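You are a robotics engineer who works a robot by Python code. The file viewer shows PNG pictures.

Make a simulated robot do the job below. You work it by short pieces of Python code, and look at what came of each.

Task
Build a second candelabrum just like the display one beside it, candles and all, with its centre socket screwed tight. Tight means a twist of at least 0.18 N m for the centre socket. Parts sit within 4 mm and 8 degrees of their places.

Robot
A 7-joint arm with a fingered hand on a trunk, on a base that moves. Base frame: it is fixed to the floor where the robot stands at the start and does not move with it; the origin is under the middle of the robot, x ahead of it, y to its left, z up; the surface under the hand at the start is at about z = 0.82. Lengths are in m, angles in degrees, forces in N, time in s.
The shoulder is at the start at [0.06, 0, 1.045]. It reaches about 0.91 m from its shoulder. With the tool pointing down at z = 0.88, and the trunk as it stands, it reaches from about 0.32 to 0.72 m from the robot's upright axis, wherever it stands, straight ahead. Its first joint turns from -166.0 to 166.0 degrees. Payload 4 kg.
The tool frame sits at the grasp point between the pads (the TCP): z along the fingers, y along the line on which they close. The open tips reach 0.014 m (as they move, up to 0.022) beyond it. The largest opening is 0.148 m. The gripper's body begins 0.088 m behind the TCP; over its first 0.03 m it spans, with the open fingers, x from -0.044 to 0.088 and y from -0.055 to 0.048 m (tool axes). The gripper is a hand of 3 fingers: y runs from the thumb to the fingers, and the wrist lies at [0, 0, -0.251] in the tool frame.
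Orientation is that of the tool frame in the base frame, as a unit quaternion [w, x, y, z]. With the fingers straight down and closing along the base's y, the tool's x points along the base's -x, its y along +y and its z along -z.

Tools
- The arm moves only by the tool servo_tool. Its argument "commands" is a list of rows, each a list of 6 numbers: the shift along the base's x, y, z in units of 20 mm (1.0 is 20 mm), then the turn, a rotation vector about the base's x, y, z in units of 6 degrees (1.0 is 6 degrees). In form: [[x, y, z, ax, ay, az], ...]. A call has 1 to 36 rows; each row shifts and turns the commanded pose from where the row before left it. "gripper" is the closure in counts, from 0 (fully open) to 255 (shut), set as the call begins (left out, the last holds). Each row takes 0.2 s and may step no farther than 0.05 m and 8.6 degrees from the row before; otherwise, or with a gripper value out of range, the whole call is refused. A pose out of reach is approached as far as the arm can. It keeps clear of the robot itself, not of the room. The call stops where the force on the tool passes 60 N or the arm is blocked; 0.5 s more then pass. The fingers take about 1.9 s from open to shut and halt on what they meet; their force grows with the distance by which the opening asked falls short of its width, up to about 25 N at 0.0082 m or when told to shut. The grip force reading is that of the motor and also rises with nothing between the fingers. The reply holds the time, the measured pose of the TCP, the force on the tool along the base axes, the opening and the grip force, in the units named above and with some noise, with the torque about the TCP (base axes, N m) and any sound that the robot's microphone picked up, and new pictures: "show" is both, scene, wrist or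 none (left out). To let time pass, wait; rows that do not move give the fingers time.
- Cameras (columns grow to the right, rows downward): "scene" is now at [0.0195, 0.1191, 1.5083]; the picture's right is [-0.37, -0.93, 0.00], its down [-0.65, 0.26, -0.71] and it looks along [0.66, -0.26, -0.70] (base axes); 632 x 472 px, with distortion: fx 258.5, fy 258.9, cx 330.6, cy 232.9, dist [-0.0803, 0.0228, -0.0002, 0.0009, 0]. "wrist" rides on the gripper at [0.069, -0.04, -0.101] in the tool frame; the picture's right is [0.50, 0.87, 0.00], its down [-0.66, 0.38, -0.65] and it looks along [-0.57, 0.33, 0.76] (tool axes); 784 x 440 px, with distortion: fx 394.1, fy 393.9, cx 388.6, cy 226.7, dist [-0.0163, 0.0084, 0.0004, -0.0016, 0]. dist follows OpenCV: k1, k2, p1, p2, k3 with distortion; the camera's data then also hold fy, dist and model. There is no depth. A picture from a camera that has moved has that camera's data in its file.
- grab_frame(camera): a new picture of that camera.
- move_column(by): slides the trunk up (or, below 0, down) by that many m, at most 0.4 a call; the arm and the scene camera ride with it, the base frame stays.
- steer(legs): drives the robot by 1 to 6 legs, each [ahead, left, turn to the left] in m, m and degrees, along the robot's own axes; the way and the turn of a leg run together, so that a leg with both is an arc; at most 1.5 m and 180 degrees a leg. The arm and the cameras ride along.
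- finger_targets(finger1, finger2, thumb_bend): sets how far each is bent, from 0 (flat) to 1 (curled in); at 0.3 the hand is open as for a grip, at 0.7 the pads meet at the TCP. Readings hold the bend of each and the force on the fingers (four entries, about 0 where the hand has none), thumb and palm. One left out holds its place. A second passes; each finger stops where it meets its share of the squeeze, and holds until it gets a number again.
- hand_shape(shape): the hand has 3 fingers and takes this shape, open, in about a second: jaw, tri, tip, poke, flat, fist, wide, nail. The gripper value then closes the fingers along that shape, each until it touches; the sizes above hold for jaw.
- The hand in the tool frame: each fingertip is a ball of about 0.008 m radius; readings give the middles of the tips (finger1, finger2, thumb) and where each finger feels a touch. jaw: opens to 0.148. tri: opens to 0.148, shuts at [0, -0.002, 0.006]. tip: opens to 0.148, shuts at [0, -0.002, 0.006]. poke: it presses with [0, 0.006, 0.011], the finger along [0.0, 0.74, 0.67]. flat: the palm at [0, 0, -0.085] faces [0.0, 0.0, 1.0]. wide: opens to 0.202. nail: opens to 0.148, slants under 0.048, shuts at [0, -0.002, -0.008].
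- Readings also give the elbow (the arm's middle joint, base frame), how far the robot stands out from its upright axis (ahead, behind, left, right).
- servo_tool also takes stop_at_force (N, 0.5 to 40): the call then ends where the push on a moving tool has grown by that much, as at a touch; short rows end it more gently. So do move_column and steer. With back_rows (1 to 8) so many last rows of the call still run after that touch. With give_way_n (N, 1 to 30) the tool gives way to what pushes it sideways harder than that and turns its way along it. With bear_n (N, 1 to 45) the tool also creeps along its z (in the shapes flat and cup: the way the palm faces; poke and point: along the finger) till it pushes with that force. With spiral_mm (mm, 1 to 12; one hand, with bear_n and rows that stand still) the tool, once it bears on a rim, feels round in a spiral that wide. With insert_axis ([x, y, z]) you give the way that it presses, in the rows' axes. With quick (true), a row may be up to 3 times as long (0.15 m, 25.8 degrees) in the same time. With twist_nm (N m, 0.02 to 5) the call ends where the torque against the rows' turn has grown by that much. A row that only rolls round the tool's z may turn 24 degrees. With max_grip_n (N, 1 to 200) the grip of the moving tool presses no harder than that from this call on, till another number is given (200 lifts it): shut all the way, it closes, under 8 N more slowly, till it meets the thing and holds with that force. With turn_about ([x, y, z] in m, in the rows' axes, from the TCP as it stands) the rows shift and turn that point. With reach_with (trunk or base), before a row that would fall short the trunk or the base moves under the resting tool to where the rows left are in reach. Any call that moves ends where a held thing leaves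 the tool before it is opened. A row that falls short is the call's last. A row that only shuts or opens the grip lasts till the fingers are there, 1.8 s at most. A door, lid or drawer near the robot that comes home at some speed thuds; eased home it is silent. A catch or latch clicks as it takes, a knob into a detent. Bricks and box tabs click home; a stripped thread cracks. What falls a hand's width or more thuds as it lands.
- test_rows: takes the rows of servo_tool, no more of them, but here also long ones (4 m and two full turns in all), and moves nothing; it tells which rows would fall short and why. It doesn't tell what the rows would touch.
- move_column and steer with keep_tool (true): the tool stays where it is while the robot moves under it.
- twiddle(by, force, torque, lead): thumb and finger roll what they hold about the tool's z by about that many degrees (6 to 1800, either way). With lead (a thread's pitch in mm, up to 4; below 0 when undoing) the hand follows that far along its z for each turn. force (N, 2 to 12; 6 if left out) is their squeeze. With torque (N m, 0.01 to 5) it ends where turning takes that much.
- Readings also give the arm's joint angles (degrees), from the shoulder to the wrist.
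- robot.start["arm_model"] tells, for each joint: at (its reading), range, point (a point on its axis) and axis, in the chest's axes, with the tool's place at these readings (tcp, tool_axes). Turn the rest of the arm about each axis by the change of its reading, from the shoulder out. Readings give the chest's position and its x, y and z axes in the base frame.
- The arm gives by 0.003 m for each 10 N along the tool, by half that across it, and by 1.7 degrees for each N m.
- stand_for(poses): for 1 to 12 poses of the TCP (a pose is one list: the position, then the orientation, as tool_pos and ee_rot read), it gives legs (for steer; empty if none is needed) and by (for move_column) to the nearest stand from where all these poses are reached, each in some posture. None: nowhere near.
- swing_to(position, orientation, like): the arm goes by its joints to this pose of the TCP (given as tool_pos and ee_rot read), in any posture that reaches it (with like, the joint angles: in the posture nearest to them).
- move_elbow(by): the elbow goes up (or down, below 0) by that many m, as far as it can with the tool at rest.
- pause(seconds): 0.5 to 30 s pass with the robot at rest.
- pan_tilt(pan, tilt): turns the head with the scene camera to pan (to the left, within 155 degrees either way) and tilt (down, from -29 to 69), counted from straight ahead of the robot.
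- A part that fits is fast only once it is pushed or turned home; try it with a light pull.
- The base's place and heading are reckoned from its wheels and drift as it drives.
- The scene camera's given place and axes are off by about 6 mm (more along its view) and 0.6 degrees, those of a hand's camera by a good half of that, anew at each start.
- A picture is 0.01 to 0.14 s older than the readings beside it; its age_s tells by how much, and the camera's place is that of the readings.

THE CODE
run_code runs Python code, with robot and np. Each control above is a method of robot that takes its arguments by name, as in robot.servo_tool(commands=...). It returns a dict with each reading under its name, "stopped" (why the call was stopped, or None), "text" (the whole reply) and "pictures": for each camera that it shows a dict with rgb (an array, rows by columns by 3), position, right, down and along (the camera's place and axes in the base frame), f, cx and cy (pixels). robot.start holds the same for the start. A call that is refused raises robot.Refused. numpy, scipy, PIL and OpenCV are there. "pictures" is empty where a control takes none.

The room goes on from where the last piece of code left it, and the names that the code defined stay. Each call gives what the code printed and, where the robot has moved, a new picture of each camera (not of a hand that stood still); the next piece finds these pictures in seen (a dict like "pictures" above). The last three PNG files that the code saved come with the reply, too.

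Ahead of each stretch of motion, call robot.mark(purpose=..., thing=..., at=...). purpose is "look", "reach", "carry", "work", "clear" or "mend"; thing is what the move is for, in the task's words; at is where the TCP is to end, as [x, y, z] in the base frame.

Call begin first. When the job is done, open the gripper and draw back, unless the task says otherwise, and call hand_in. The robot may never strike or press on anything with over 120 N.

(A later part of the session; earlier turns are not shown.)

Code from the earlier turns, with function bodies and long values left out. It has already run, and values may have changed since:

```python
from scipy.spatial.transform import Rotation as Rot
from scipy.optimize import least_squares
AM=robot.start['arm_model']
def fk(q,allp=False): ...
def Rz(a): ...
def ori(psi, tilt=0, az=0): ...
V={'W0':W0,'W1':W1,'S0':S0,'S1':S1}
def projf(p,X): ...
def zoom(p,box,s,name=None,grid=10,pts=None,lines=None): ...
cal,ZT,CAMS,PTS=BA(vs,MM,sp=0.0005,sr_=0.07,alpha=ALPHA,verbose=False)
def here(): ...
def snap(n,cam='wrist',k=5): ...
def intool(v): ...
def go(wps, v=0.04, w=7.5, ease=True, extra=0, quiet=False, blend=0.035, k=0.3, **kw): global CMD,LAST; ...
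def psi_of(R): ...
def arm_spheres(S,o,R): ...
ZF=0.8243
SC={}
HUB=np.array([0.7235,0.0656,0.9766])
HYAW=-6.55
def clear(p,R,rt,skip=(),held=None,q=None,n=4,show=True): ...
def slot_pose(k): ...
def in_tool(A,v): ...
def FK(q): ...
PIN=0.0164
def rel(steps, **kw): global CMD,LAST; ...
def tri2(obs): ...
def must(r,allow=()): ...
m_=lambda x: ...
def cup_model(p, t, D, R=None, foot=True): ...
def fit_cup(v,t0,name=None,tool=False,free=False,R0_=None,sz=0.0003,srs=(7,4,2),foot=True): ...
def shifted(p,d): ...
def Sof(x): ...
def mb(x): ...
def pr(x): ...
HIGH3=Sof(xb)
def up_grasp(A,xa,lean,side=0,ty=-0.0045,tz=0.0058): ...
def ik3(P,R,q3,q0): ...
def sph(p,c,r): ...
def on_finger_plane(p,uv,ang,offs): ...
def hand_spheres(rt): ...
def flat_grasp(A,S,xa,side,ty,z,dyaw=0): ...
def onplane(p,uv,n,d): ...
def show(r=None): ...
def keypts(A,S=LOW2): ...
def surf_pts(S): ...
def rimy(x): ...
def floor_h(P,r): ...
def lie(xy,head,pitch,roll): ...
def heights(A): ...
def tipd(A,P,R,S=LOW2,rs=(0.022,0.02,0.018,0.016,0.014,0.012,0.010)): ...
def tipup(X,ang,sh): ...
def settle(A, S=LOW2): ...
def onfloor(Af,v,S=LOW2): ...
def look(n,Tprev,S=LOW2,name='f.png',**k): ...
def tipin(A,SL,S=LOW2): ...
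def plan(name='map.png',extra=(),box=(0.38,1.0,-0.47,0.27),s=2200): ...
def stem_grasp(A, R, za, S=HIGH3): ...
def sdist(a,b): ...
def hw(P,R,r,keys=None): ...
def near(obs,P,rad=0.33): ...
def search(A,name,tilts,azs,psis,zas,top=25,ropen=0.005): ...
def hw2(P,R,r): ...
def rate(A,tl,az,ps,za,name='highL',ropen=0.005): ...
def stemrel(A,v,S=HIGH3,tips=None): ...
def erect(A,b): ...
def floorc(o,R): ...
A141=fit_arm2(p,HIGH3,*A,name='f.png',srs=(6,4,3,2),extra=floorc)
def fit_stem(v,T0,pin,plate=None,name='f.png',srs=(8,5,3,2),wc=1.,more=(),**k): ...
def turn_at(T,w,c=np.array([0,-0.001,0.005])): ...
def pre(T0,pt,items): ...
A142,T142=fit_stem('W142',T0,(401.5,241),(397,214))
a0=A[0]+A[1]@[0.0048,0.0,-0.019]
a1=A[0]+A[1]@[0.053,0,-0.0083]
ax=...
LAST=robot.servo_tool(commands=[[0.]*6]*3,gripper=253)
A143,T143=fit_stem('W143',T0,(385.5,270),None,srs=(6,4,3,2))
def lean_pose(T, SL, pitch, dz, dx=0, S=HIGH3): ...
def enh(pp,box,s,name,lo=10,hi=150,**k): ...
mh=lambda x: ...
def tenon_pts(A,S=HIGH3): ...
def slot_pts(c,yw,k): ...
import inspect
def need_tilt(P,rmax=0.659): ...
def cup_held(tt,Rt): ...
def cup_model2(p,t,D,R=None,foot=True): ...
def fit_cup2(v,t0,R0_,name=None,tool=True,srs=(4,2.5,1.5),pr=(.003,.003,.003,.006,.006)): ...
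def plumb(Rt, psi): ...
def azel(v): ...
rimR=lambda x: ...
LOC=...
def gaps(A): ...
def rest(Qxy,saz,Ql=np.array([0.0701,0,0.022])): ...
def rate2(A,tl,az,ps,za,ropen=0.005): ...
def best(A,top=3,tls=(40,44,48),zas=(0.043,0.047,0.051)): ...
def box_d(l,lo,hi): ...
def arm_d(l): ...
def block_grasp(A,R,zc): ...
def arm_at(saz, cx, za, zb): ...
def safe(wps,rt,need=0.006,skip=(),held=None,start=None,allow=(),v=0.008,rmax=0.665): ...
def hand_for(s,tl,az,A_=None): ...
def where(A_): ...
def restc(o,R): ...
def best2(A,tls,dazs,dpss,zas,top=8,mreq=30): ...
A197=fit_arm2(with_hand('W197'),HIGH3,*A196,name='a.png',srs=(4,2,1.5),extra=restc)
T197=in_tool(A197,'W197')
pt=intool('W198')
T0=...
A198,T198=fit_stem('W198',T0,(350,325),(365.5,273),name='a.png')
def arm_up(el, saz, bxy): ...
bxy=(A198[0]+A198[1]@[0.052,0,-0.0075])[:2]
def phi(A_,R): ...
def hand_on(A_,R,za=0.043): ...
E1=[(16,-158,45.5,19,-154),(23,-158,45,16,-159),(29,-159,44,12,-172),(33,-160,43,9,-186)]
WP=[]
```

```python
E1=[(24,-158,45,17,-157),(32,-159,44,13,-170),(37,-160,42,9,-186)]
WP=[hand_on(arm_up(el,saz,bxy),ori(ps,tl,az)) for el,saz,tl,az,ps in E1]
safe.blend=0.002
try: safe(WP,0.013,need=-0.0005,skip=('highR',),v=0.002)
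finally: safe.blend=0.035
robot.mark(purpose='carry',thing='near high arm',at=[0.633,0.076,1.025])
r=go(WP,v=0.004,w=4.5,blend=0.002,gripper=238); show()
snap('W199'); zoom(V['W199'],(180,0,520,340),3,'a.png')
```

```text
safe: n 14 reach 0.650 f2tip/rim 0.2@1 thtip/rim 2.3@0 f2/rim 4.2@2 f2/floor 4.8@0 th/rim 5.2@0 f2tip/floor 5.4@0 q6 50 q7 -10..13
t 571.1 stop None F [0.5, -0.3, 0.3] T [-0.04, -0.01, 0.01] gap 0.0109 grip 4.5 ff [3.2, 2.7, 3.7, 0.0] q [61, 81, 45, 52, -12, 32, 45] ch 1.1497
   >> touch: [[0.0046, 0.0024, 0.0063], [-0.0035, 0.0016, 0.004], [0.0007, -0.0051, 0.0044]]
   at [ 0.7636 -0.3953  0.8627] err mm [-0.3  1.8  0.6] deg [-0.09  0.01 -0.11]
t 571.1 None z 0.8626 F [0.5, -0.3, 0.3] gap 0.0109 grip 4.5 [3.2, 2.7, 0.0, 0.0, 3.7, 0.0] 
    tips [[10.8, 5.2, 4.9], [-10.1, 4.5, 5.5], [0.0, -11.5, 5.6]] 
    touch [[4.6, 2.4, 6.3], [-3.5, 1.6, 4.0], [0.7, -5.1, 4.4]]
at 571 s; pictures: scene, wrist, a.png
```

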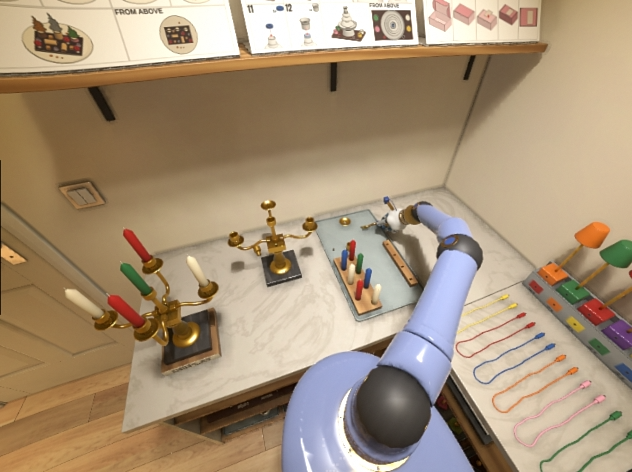

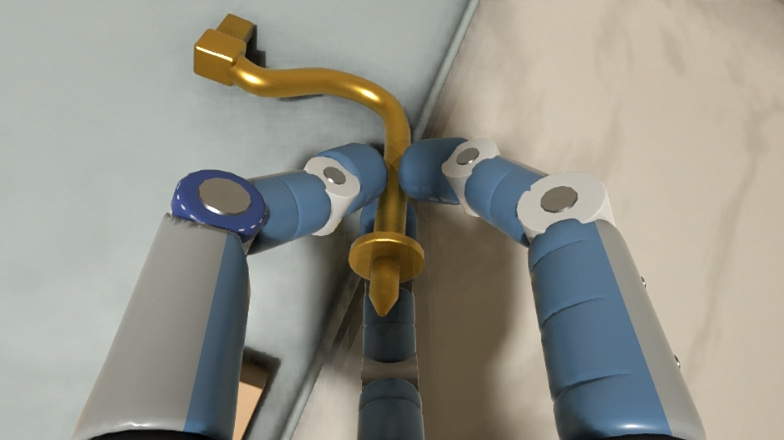

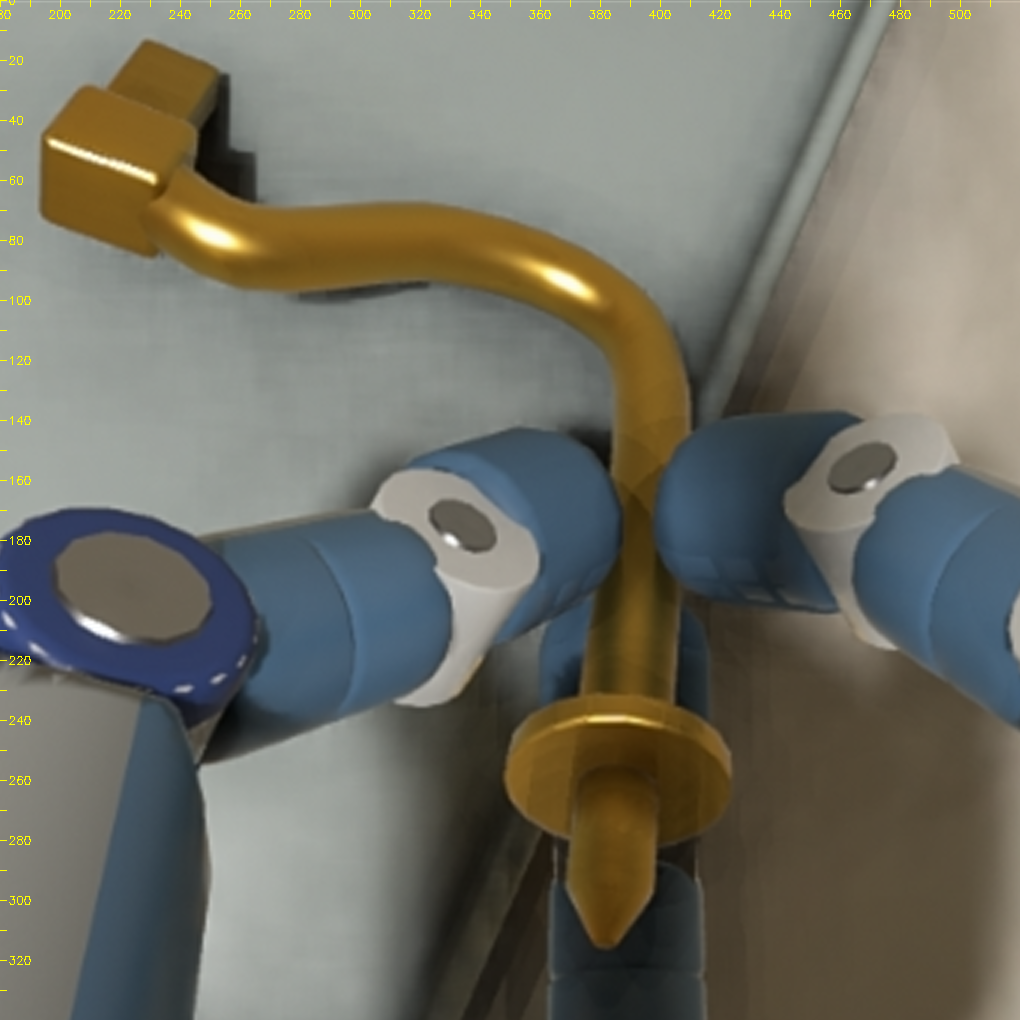

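```python
pt=intool('W199');PT=(HIGH3['L'],0,HIGH3['H']+PIN);PL=(HIGH3['L'],0,HIGH3['H'])
T0=in_tool(arm_up(37,-160,bxy),'W199')
T0=pre(T0,pt,[(PT,(382,314)),(PL,(386,260)),((0,0.00275,-0.0204),(241,18))])
A199,T199=fit_stem('W199',T0,(382,314),(386,260),name='a.png'); print(azel(A199[1][:,2]),azel(A199[1][:,0]),A199[0]+A199[1]@[0.052,0,-0.0075],bxy)
```

```text
pre [-6.1 18.7 -6.2 -5.2] [ 1.2 -0.7  3.1  1.9  1.7 -0.5]
  arm fit: shift mm [ 5.69 -2.81 -5.56] turn [ -0.65 -17.03  16.45] med px 0.26 pts [-0.2 -0.8 -0.1  2.3  0.  -0. ]
    f1 z_arm 41.7 gap -0.1 ang 53
    f2 z_arm 44.5 gap 0.2 ang -73
    th z_arm 42.3 gap -0.5 ang 177
    stem vs tool axis 9.6 deg tenon az -97
   belly -0.0 tenon 2.1 elev 38 z_arm in tool [-0.164  0.029 -0.986]
(-172, 38) (-86, -5) [ 0.8055 -0.3711  0.8296] [ 0.8001 -0.3654]
at 571 s; pictures: a.png
```

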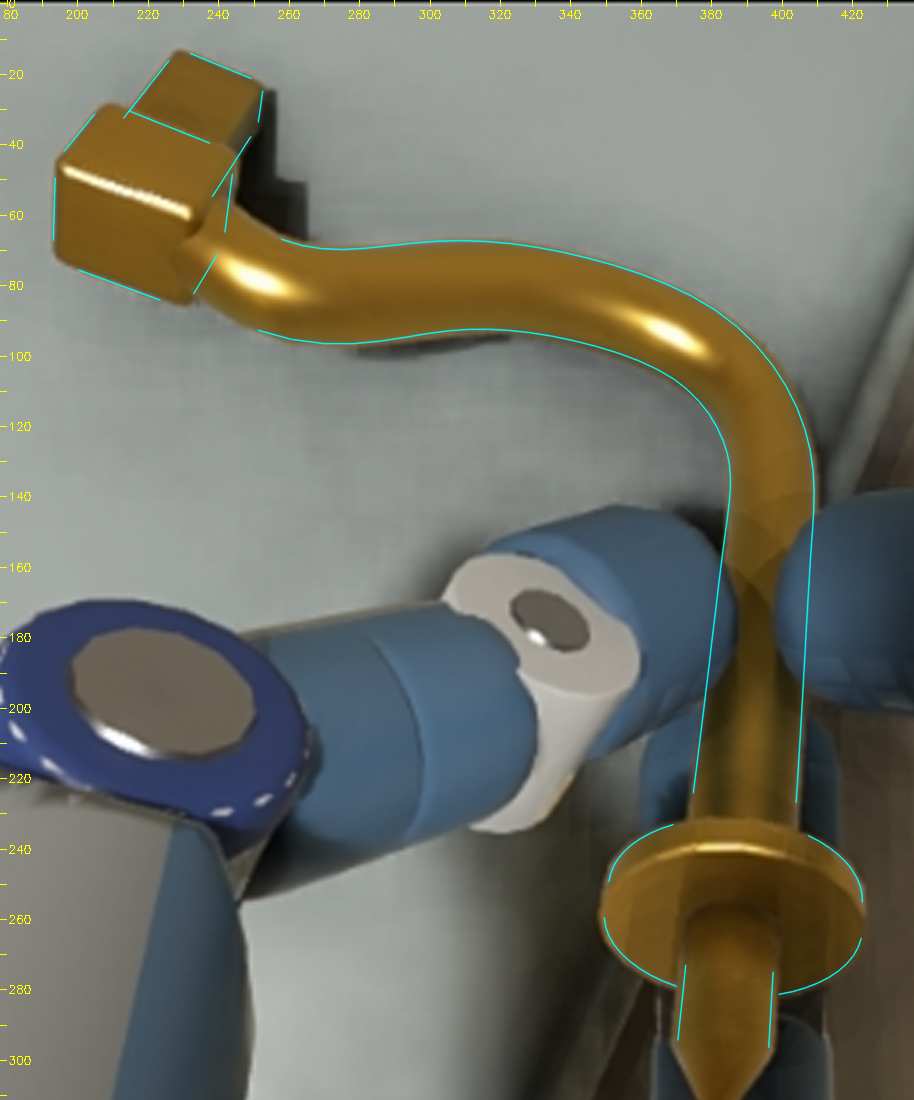

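```python
def ori_phi(A_,tl,az,ph,ps0):
    s=least_squares(lambda x:[(phi(A_,ori(x[0],tl,az))-ph+180)%360-180],[ps0]);return ori(s.x[0],tl,az)
E2=[(50,-181,(0.803,-0.366),36,-1),(64,-192,(0.795,-0.358),25,-14)]
WP=[]
for el,saz,b_,tl,az in E2:
    A_=arm_up(el,saz,np.array(b_));R=ori_phi(A_,tl,az,-97,-190);WP.append(hand_on(A_,R,0.043));print(WP[-1][0],psi_of(R),azel(A_[1][:,0]),'stem/tool %.0f'%np.degrees(np.arccos(-R[:,2]@A_[1][:,2])),A_[0])
safe.blend=0.004
try: safe(WP,0.012,need=0.002,skip=('highR',),v=0.003,rmax=0.660)
finally: safe.blend=0.035
r=must(go(WP,v=0.008,w=4.5,blend=0.004,gripper=244)); show()
snap('W200'); zoom(V['W200'],(180,0,520,340),3,'b.png')
```

```text
[ 0.7646 -0.3831  0.8704] 157.0 (-100, -7) stem/tool 4 [ 0.8067 -0.315   0.8421]
[ 0.7625 -0.3685  0.8774] 139.5 (-119, -8) stem/tool 1 [ 0.817  -0.3124  0.8443]
Traceback (most recent call last):
  File "code329", line 7, in safe
    if i%5==0 or i==len(rows)-1: q,e=ik(p,R,q);qs.append(q)
                                     ~~^^^^^^^
  File "code74", line 45, in ik
    s=least_squares(f,np.clip(q0,RNG[:,0]+.1,RNG[:,1]-.1),bounds=(RNG[:,0],RNG[:,1]));return s.x,np.linalg.norm(s.fun[:6])
  File "code74", line 44, in f
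    t,Rt=fk(q);return np.r_[(t+CHEST-p)*1e3,Rot.from_matrix(Rt@R.T).as_rotvec()*300,(q[2])*0.004,(q-q0)*0.001]
         ~~^^^
  File "code4", line 10, in fk
    pts.append(R@PT[i]+t)
               ~^~~~~~
ValueError: matmul: Input operand 1 does not have enough dimensions (has 0, gufunc core with signature (n?,k),(k,m?)->(n?,m?) requires 1)
at 571 s; pictures: none, as the robot has not moved
```

```python
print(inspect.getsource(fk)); am=robot.start['arm_model']; print(type(am), am if len(str(am))<1500 else str(am)[:1500])
import types,builtins
used=set()
for k,f in list(globals().items()):
    if isinstance(f,types.FunctionType):
        st=[f.__code__]
        while st:
            c=st.pop();used|=set(c.co_names);st+=[x for x in c.co_consts if isinstance(x,types.CodeType)]
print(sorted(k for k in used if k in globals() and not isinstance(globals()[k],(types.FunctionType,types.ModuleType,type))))
```

```text
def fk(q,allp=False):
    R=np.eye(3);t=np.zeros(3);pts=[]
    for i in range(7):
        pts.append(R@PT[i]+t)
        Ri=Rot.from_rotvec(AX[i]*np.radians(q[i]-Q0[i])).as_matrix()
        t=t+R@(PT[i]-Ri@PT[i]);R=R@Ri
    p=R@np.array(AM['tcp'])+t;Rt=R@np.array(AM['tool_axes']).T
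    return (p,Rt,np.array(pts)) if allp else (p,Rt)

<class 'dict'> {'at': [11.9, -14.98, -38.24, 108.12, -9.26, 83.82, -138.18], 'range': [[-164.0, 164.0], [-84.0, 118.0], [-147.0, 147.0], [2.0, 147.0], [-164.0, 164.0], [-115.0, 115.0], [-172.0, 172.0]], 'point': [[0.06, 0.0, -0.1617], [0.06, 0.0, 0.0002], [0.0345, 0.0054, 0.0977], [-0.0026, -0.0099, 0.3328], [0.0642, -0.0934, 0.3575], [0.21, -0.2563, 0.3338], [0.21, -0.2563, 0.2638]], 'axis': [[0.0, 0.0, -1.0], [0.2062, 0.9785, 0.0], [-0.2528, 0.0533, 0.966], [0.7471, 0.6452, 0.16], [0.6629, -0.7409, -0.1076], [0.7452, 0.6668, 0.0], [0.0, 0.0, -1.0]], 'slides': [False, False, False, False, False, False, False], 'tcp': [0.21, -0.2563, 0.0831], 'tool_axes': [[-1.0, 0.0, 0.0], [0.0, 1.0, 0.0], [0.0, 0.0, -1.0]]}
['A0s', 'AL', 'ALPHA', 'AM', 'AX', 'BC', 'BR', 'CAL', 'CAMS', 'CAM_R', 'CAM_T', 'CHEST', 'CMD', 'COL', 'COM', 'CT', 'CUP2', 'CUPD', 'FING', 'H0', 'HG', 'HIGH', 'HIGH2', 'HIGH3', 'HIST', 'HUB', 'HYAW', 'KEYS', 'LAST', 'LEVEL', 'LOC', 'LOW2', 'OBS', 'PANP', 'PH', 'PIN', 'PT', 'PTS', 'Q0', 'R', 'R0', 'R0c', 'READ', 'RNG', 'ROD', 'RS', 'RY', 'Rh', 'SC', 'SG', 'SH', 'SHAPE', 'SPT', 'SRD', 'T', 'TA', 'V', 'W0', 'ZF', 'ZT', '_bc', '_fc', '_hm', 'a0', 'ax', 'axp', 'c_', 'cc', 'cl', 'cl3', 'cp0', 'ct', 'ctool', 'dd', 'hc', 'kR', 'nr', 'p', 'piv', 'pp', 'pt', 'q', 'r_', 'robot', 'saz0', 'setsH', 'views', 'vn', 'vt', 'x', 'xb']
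at 571 s; pictures: none, as the robot has not moved
```

```python
PINT=PT; PT=np.array(AM['point'])
print(FK(np.array(LAST['joint angles'],float))[0],LAST['tool_pos'])
for k,f in list(globals().items()):
    if isinstance(f,types.FunctionType):
        st=[f.__code__];u=set()
        while st:
            c=st.pop();u|=set(c.co_names);st+=[x_ for x_ in c.co_consts if isinstance(x_,types.CodeType)]
        h=u&{'R0c','Rh','T','ct','pt','x','R','p','q','r_','cl','c_'}
        if h: print(k,h,end='; ')
print()
safe.blend=0.004
try: safe(WP,0.012,need=0.002,skip=('highR',),v=0.003,rmax=0.660)
finally: safe.blend=0.035
r=must(go(WP,v=0.008,w=4.5,blend=0.004,gripper=244)); show()
snap('W200'); zoom(V['W200'],(180,0,520,340),3,'b.png')
```

```text
[ 0.7637 -0.3959  0.8585] [0.7636, -0.3957, 0.8626]
ray {'T'}; proj {'T'}; fk {'T'}; toolpose {'T'}; rows_for {'r_', 'T'}; go {'T'}; projf {'T'}; circ {'T'}; camv {'T'}; ba {'r_', 'T', 'x'}; camtool {'T'}; onz_many {'c_'}; BA {'r_', 'T', 'x'}; find_edges {'c_'}; edge_fit {'c_', 'x', 'T'}; facing {'T'}; m2 {'pt'}; top {'c_'}; sq {'T'}; pnp {'T'}; hub_target {'T', 'Rh'}; hub_state {'Rh'}; centre {'r_', 'c_'}; arm_model {'T'}; normals2 {'r_', 'c_'}; pr {'r_'}; frame3 {'c_'}; seg {'c_'}; ring {'c_'}; hand_spheres {'r_'}; arm_spheres {'r_', 'c_', 'T'}; candle_s {'r_'}; cup_s {'r_'}; pan_s {'r_'}; ik {'r_', 'T', 'x'}; clear {'c_', 'T'}; grasp {'c_'}; held_s {'c_'}; fit_arm {'r_'}; preview {'T'}; in_tool {'T'}; tube_rel {'T'}; disc {'ct'}; T_ {'c_', 'R', 'p'}; finger_occl {'T'}; with_hand {'c_', 'T'}; solve_grasp {'c_', 'x'}; pose_from_pts {'r_', 'T', 'x'}; Vp {'R0c'}; th_grasp {'c_'}; pre {'x'}; G_of {'T'}; jway {'r_', 'T', 'x'}; hubpts {'T'}; pinch {'T'}; ex_ {'T'}; mixp {'T'}; hover {'T'}; hub_from {'T', 'x'}; rel {'r_'}; pan_model {'T'};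 ridge {'c_'}; fit_pan {'r_', 'T'}; m_ {'q'}; cup_model {'T'}; fit_cup {'r_'}; shifted {'r_'}; up_grasp {'c_'}; ik3 {'r_', 'T', 'x'}; rest {'r_', 'c_', 'x'}; _hs0 {'r_'}; flat_grasp {'c_'}; minimize {'x'}; lie {'T'}; tipd {'T'}; onfloor {'T'}; look {'T'}; tipin {'T'}; stem_grasp {'r_', 'x'}; hw {'c_', 'T'}; search {'r_', 'T'}; rate {'r_', 'T'}; floorc {'T'}; lean_pose {'T'}; cup_held {'r_'}; cup_model2 {'T'}; fit_cup2 {'r_'}; gaps {'T'}; rate2 {'r_', 'T'}; arm_d {'c_'}; block_grasp {'r_', 'x'}; arm_at {'r_', 'c_', 'x'}; hand_for {'cl'}; arm_up {'r_', 'c_', 'x', 'T'}; phi {'T'}; ori_phi {'x'}; 
   safe: n 13 reach 0.621 f2/rim 7.4@0 f2tip/rim 8.2@0 f2/floor 19.2@1 f2tip/floor 19.8@1 f1tip/rim 21.2@0 thtip/rim 23.1@0 q6 35 q7 20..83
t 573.4 stop None F [-0.2, -0.3, -1.1] T [-0.01, -0.06, 0.0] gap 0.0118 grip 16.3 ff [13.0, 12.1, 11.8, 0.0] q [40, 67, 14, 55, -6, 34, 95] ch 1.1497
   >> touch: [[0.0048, 0.0013, 0.0049], [-0.0041, 0.0017, 0.0037], [0.0007, -0.005, 0.0047]]
   at [ 0.7621 -0.3682  0.8767] err mm [-0.4  0.3 -0.7] deg [ 0.1   0.16 -0.25]
t 573.4 None z 0.8761 F [-0.2, -0.3, -1.1] gap 0.0118 grip 16.3 [13.0, 12.1, 0.0, 0.0, 11.8, 0.0] 
    tips [[9.9, 3.6, 4.3], [-8.9, 4.6, 4.5], [0.2, -9.9, 3.4]] 
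    touch [[4.8, 1.3, 4.9], [-4.1, 1.7, 3.7], [0.7, -5.0, 4.7]]
at 573 s; pictures: scene, wrist, b.png
```

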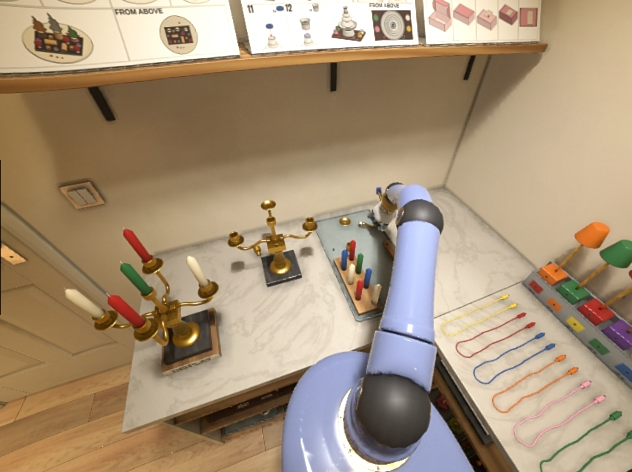

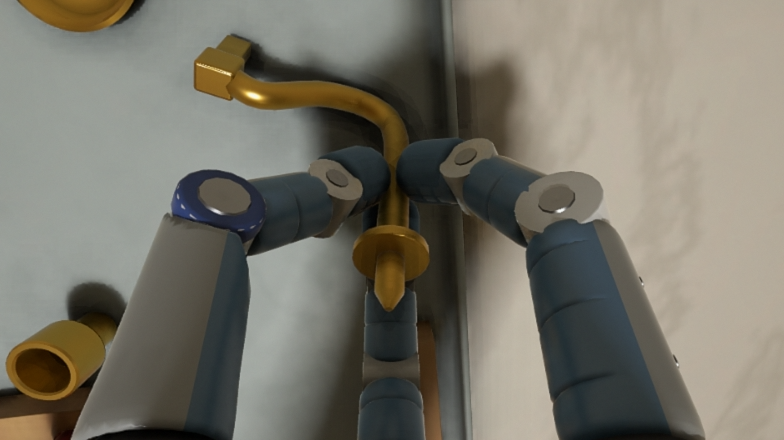

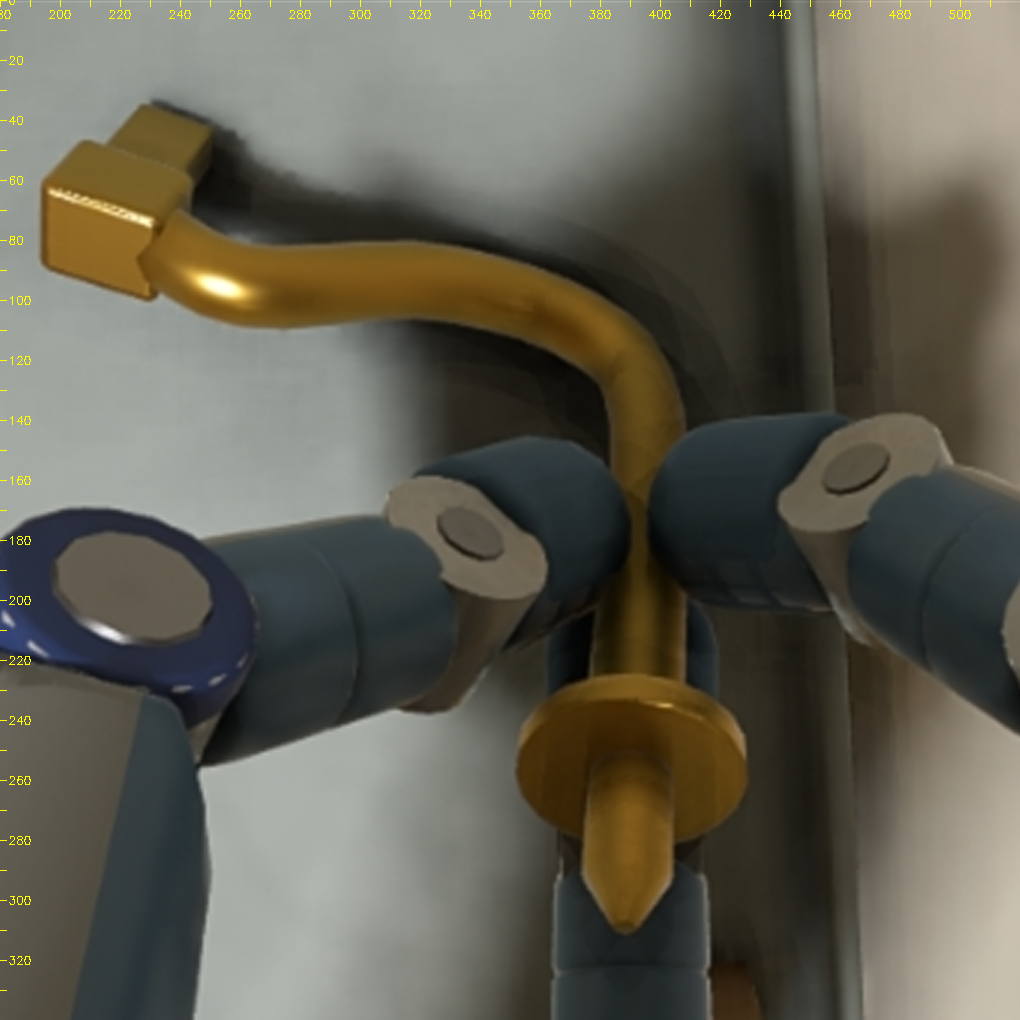

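```python
pt=intool('W200')
T0=pre(T199,pt,[(PINT,(389,309)),(PL,(390.5,255)),((0,0.00275,-0.0204),(241,39))])
A200,T200=fit_stem('W200',T0,(389,309),(390.5,255),name='a.png')
SL=slot_pose(2); Hh=lean_pose(T200,SL,0,0.014); print(Hh[0],psi_of(Hh[1]),azel(Hh[1][:,2]))
hh=np.c_[T200[0]+arm_spheres(HIGH3,np.zeros(3),np.eye(3))[:,:3]@T200[1].T,arm_spheres(HIGH3,np.zeros(3),np.eye(3))[:,3]]
psE=float(psi_of(Hh[1]))
p0,R0h=here()
WP=[(p0+[-0.006,0.003,0.035],ori(-215,20,-18)),(np.array([0.73,-0.35,0.975]),ori(-170,9,-25)),(np.array([0.69,-0.29,1.05]),ori(-110,0,0)),(np.array([0.64,-0.17,1.078]),ori(-45)),(np.array([0.60,-0.02,1.08]),ori(20)),(np.array([0.612,0.068,1.068]),ori(psE-10)),Hh]
safe.blend=0.03
try: safe(WP[1:],0.010,need=0.008,skip=('highR',),held=hh,start=WP[0]); safe(WP[:1],0.010,need=-0.002,skip=('highR',),held=hh)
finally: safe.blend=0.035
```

```text
pre [-1.9 -7.9  0.4  1.9] [-0.4 -2.8 -0.6  3.3 -0.8 -0.2]
  arm fit: shift mm [-1.02  0.04  0.29] turn [ 0.72  2.57 -2.88] med px 0.31 pts [-0.5 -1.3 -0.1  3.7 -0.3 -0.3]
    f1 z_arm 42.1 gap -2.1 ang 56
    f2 z_arm 43.3 gap -0.5 ang -74
    th z_arm 43.6 gap -1.9 ang 175
    stem vs tool axis 4.2 deg tenon az -100
   belly 1.3 tenon 1.0 elev 61 z_arm in tool [-0.072  0.011 -0.997]
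[0.6331 0.0768 1.0581] 73.5 (82, -86)
   safe: n 98 reach 0.643 held/socket 7.5@97 held/hub 14.4@97 held/low4 20.5@97 held/low2 21.5@97 held/stem 30.6@97 held/floor 31.7@0 q6 78 q7 -158..86
Traceback (most recent call last):
  File "code350", line 11, in <module>
    try: safe(WP[1:],0.010,need=0.008,skip=('highR',),held=hh,start=WP[0]); safe(WP[:1],0.010,need=-0.002,skip=('highR',),held=hh)
         ~~~~^^^^^^^^^^^^^^^^^^^^^^^^^^^^^^^^^^^^^^^^^^^^^^^^^^^^^^^^^^^^^
  File "code329", line 14, in safe
    if bad or mx>rmax: raise Halt('too close: %s reach %.3f'%(bad[:3],mx))
                       ^^^^^^^^^^^^^^^^^^^^^^^^^^^^^^^^^^^^^^^^^^^^^^^^^^^
Halt: too close: [(('held', 'socket'), np.float64(0.007461413097641714))] reach 0.643
at 573 s; pictures: a.png
```

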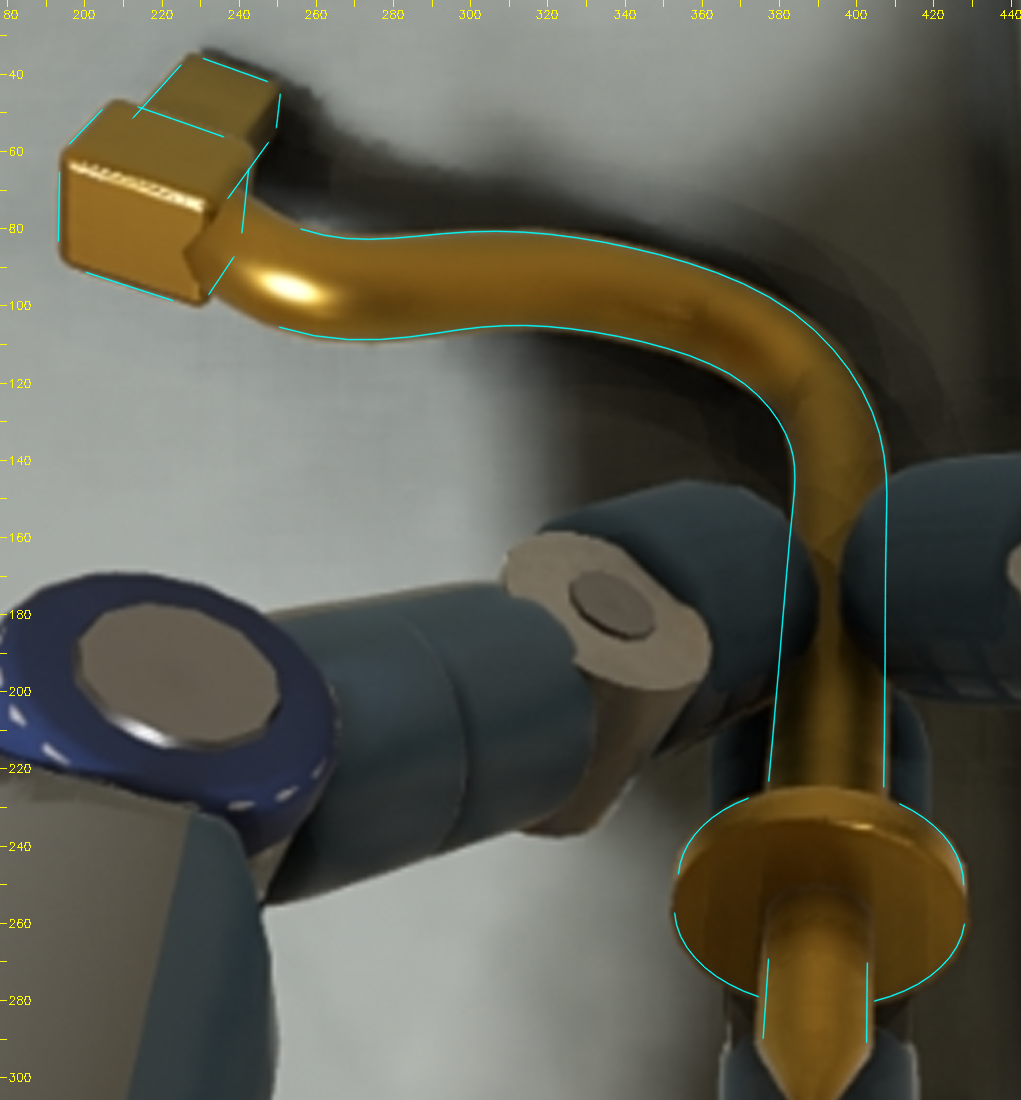

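```python
Hh=lean_pose(T200,SL,0,0.020,dx=0.008)
WP[-1]=Hh; WP[-2]=(np.array([0.606,0.066,1.072]),ori(psE-10))
safe.blend=0.03
try: safe(WP[1:],0.010,need=0.010,skip=('highR',),held=hh,start=WP[0])
finally: safe.blend=0.035
r=rel([([0,0,0],2)],gripper=253); show()
assert min(LAST['finger forces'][i] for i in (0,1,4))>14
r=must(go(WP,v=0.03,w=8.3,blend=0.03)); show()
snap('W201'); zoom(V['W201'],(100,0,520,340),3,'b.png')
```

```text
safe: n 98 reach 0.643 held/socket 15.7@97 held/hub 20.6@97 held/low4 28.2@97 held/low2 29.3@97 held/floor 31.7@0 held/panR 34.9@85 q6 78 q7 -158..86
t 573.9 stop None F [-1.0, -0.2, 0.5] T [-0.01, 0.03, -0.02] gap 0.0119 grip 25.1 ff [20.8, 19.3, 18.6, 0.1] q [40, 67, 14, 55, -6, 34, 95] ch 1.1497
   >> mean force: [0.16, 0.03, -1.04]
   >> touch: [[0.0051, 0.0026, 0.0041], [-0.0037, 0.003, 0.0043], [0.0, -0.0037, 0.0032]]
   at [ 0.7625 -0.3685  0.877 ] moved mm [ 0.4 -0.3  0.3] asked [0. 0. 0.]
t 573.9 None z 0.8765 F [-1.0, -0.2, 0.5] gap 0.0119 grip 25.1 [20.8, 19.3, 0.0, 0.1, 18.6, 0.1] 
    tips [[9.9, 3.6, 4.3], [-7.5, 4.0, 4.0], [-0.3, -8.9, 2.5]] 
    touch [[5.1, 2.6, 4.1], [-3.7, 3.0, 4.3], [0.0, -3.7, 3.2]]
t 582.5 stop None F [0.1, 0.1, -1.5] T [0.0, 0.02, 0.02] gap 0.0116 grip 24.9 ff [24.1, 22.1, 16.9, 0.0] q [39, 47, 73, 92, -43, 73, -122] ch 1.1468
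   >> touch: [[0.0052, 0.0026, 0.0038], [-0.004, 0.0027, 0.0037], [0.0002, -0.0045, 0.0031]]
   at [0.6259 0.078  1.064 ] err mm [ 0.7  0.2 -0.2] deg [-0.03  0.16  0.15]
t 582.5 None z 1.0633 F [0.1, 0.1, -1.5] gap 0.0116 grip 24.9 [24.1, 22.1, 0.0, 0.0, 16.9, 0.0] 
    tips [[9.2, 5.3, 4.3], [-8.2, 5.4, 4.0], [0.1, -9.3, 4.2]] 
    touch [[5.2, 2.6, 3.8], [-4.0, 2.7, 3.7], [0.2, -4.5, 3.1]]
at 582 s; pictures: scene, wrist, b.png
```

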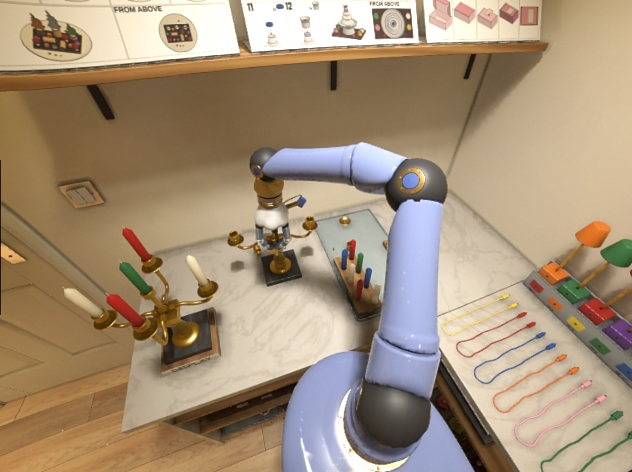

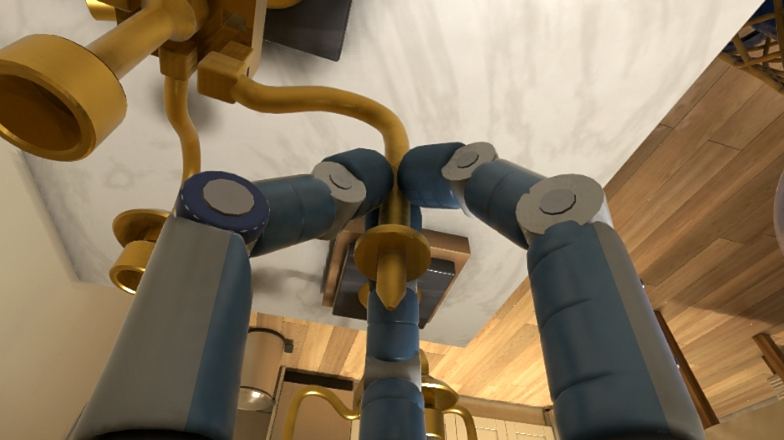

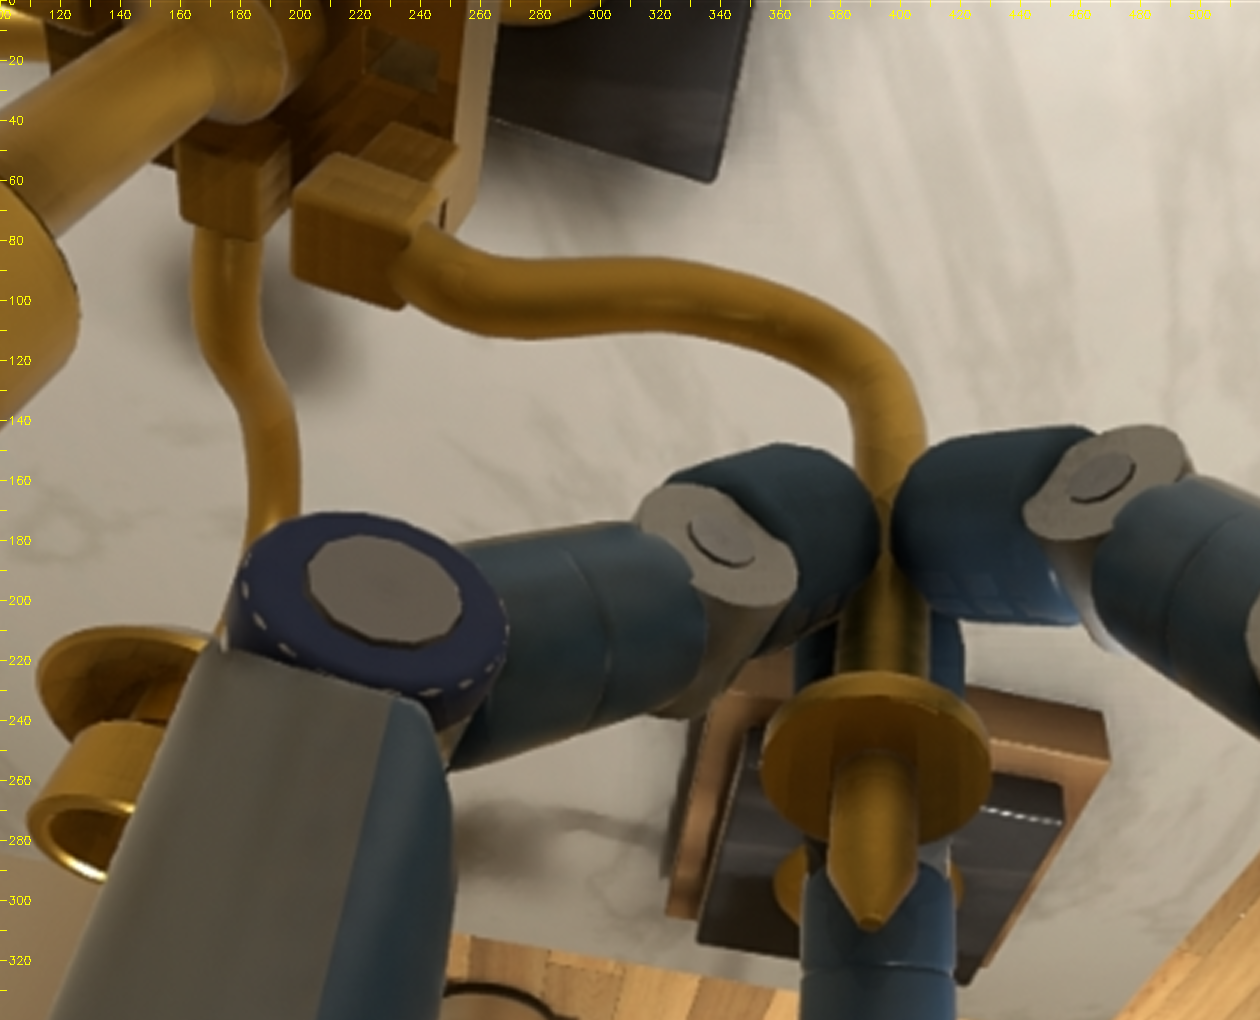

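```python
SC.pop('highR',None)
pt=intool('W201')
T0=pre(T200,pt,[(PINT,(390.5,307)),(PL,(392,256)),((0,0.00275,-0.0204),(242,45))])
A201,T201=fit_stem('W201',T0,(390.5,307),None,name='a.png',srs=(4,2.5,1.5))
tipin(A201,SL,HIGH3)
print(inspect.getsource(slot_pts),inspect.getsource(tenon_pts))
q=CAMS['W201']
enh(q,(190,0,280,90),14,'b.png',lo=10,hi=150)
enh(q,(190,0,280,90),14,'c.png',lo=10,hi=150,pts=np.r_[projf(q,np.array([SL[0]+SL[1]@[a,b,0] for a in (-0.0053,0.0053) for b in (-0.0032,0.0032)]))],lines=[projf(q,np.array([HUB+Rz(HYAW)@[a,b,c] for a,b,c in ((-0.0285,-0.0285,0),(-0.0285,0.0285,0),(0.0285,0.0285,0))]))]);
```

```text
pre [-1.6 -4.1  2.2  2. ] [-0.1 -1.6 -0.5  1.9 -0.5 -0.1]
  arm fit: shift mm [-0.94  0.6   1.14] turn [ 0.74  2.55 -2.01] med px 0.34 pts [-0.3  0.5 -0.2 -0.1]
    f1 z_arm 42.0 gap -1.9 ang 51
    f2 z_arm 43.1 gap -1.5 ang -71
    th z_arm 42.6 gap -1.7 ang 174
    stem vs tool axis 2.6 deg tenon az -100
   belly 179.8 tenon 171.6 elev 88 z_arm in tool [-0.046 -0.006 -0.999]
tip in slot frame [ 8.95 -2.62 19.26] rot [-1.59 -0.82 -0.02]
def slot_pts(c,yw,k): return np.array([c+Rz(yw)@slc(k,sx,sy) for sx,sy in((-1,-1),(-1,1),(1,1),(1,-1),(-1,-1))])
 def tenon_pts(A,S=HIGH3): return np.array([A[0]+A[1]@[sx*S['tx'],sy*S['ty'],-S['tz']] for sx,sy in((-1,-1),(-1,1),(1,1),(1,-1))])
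at 582 s; pictures: a.png, b.png, c.png
```

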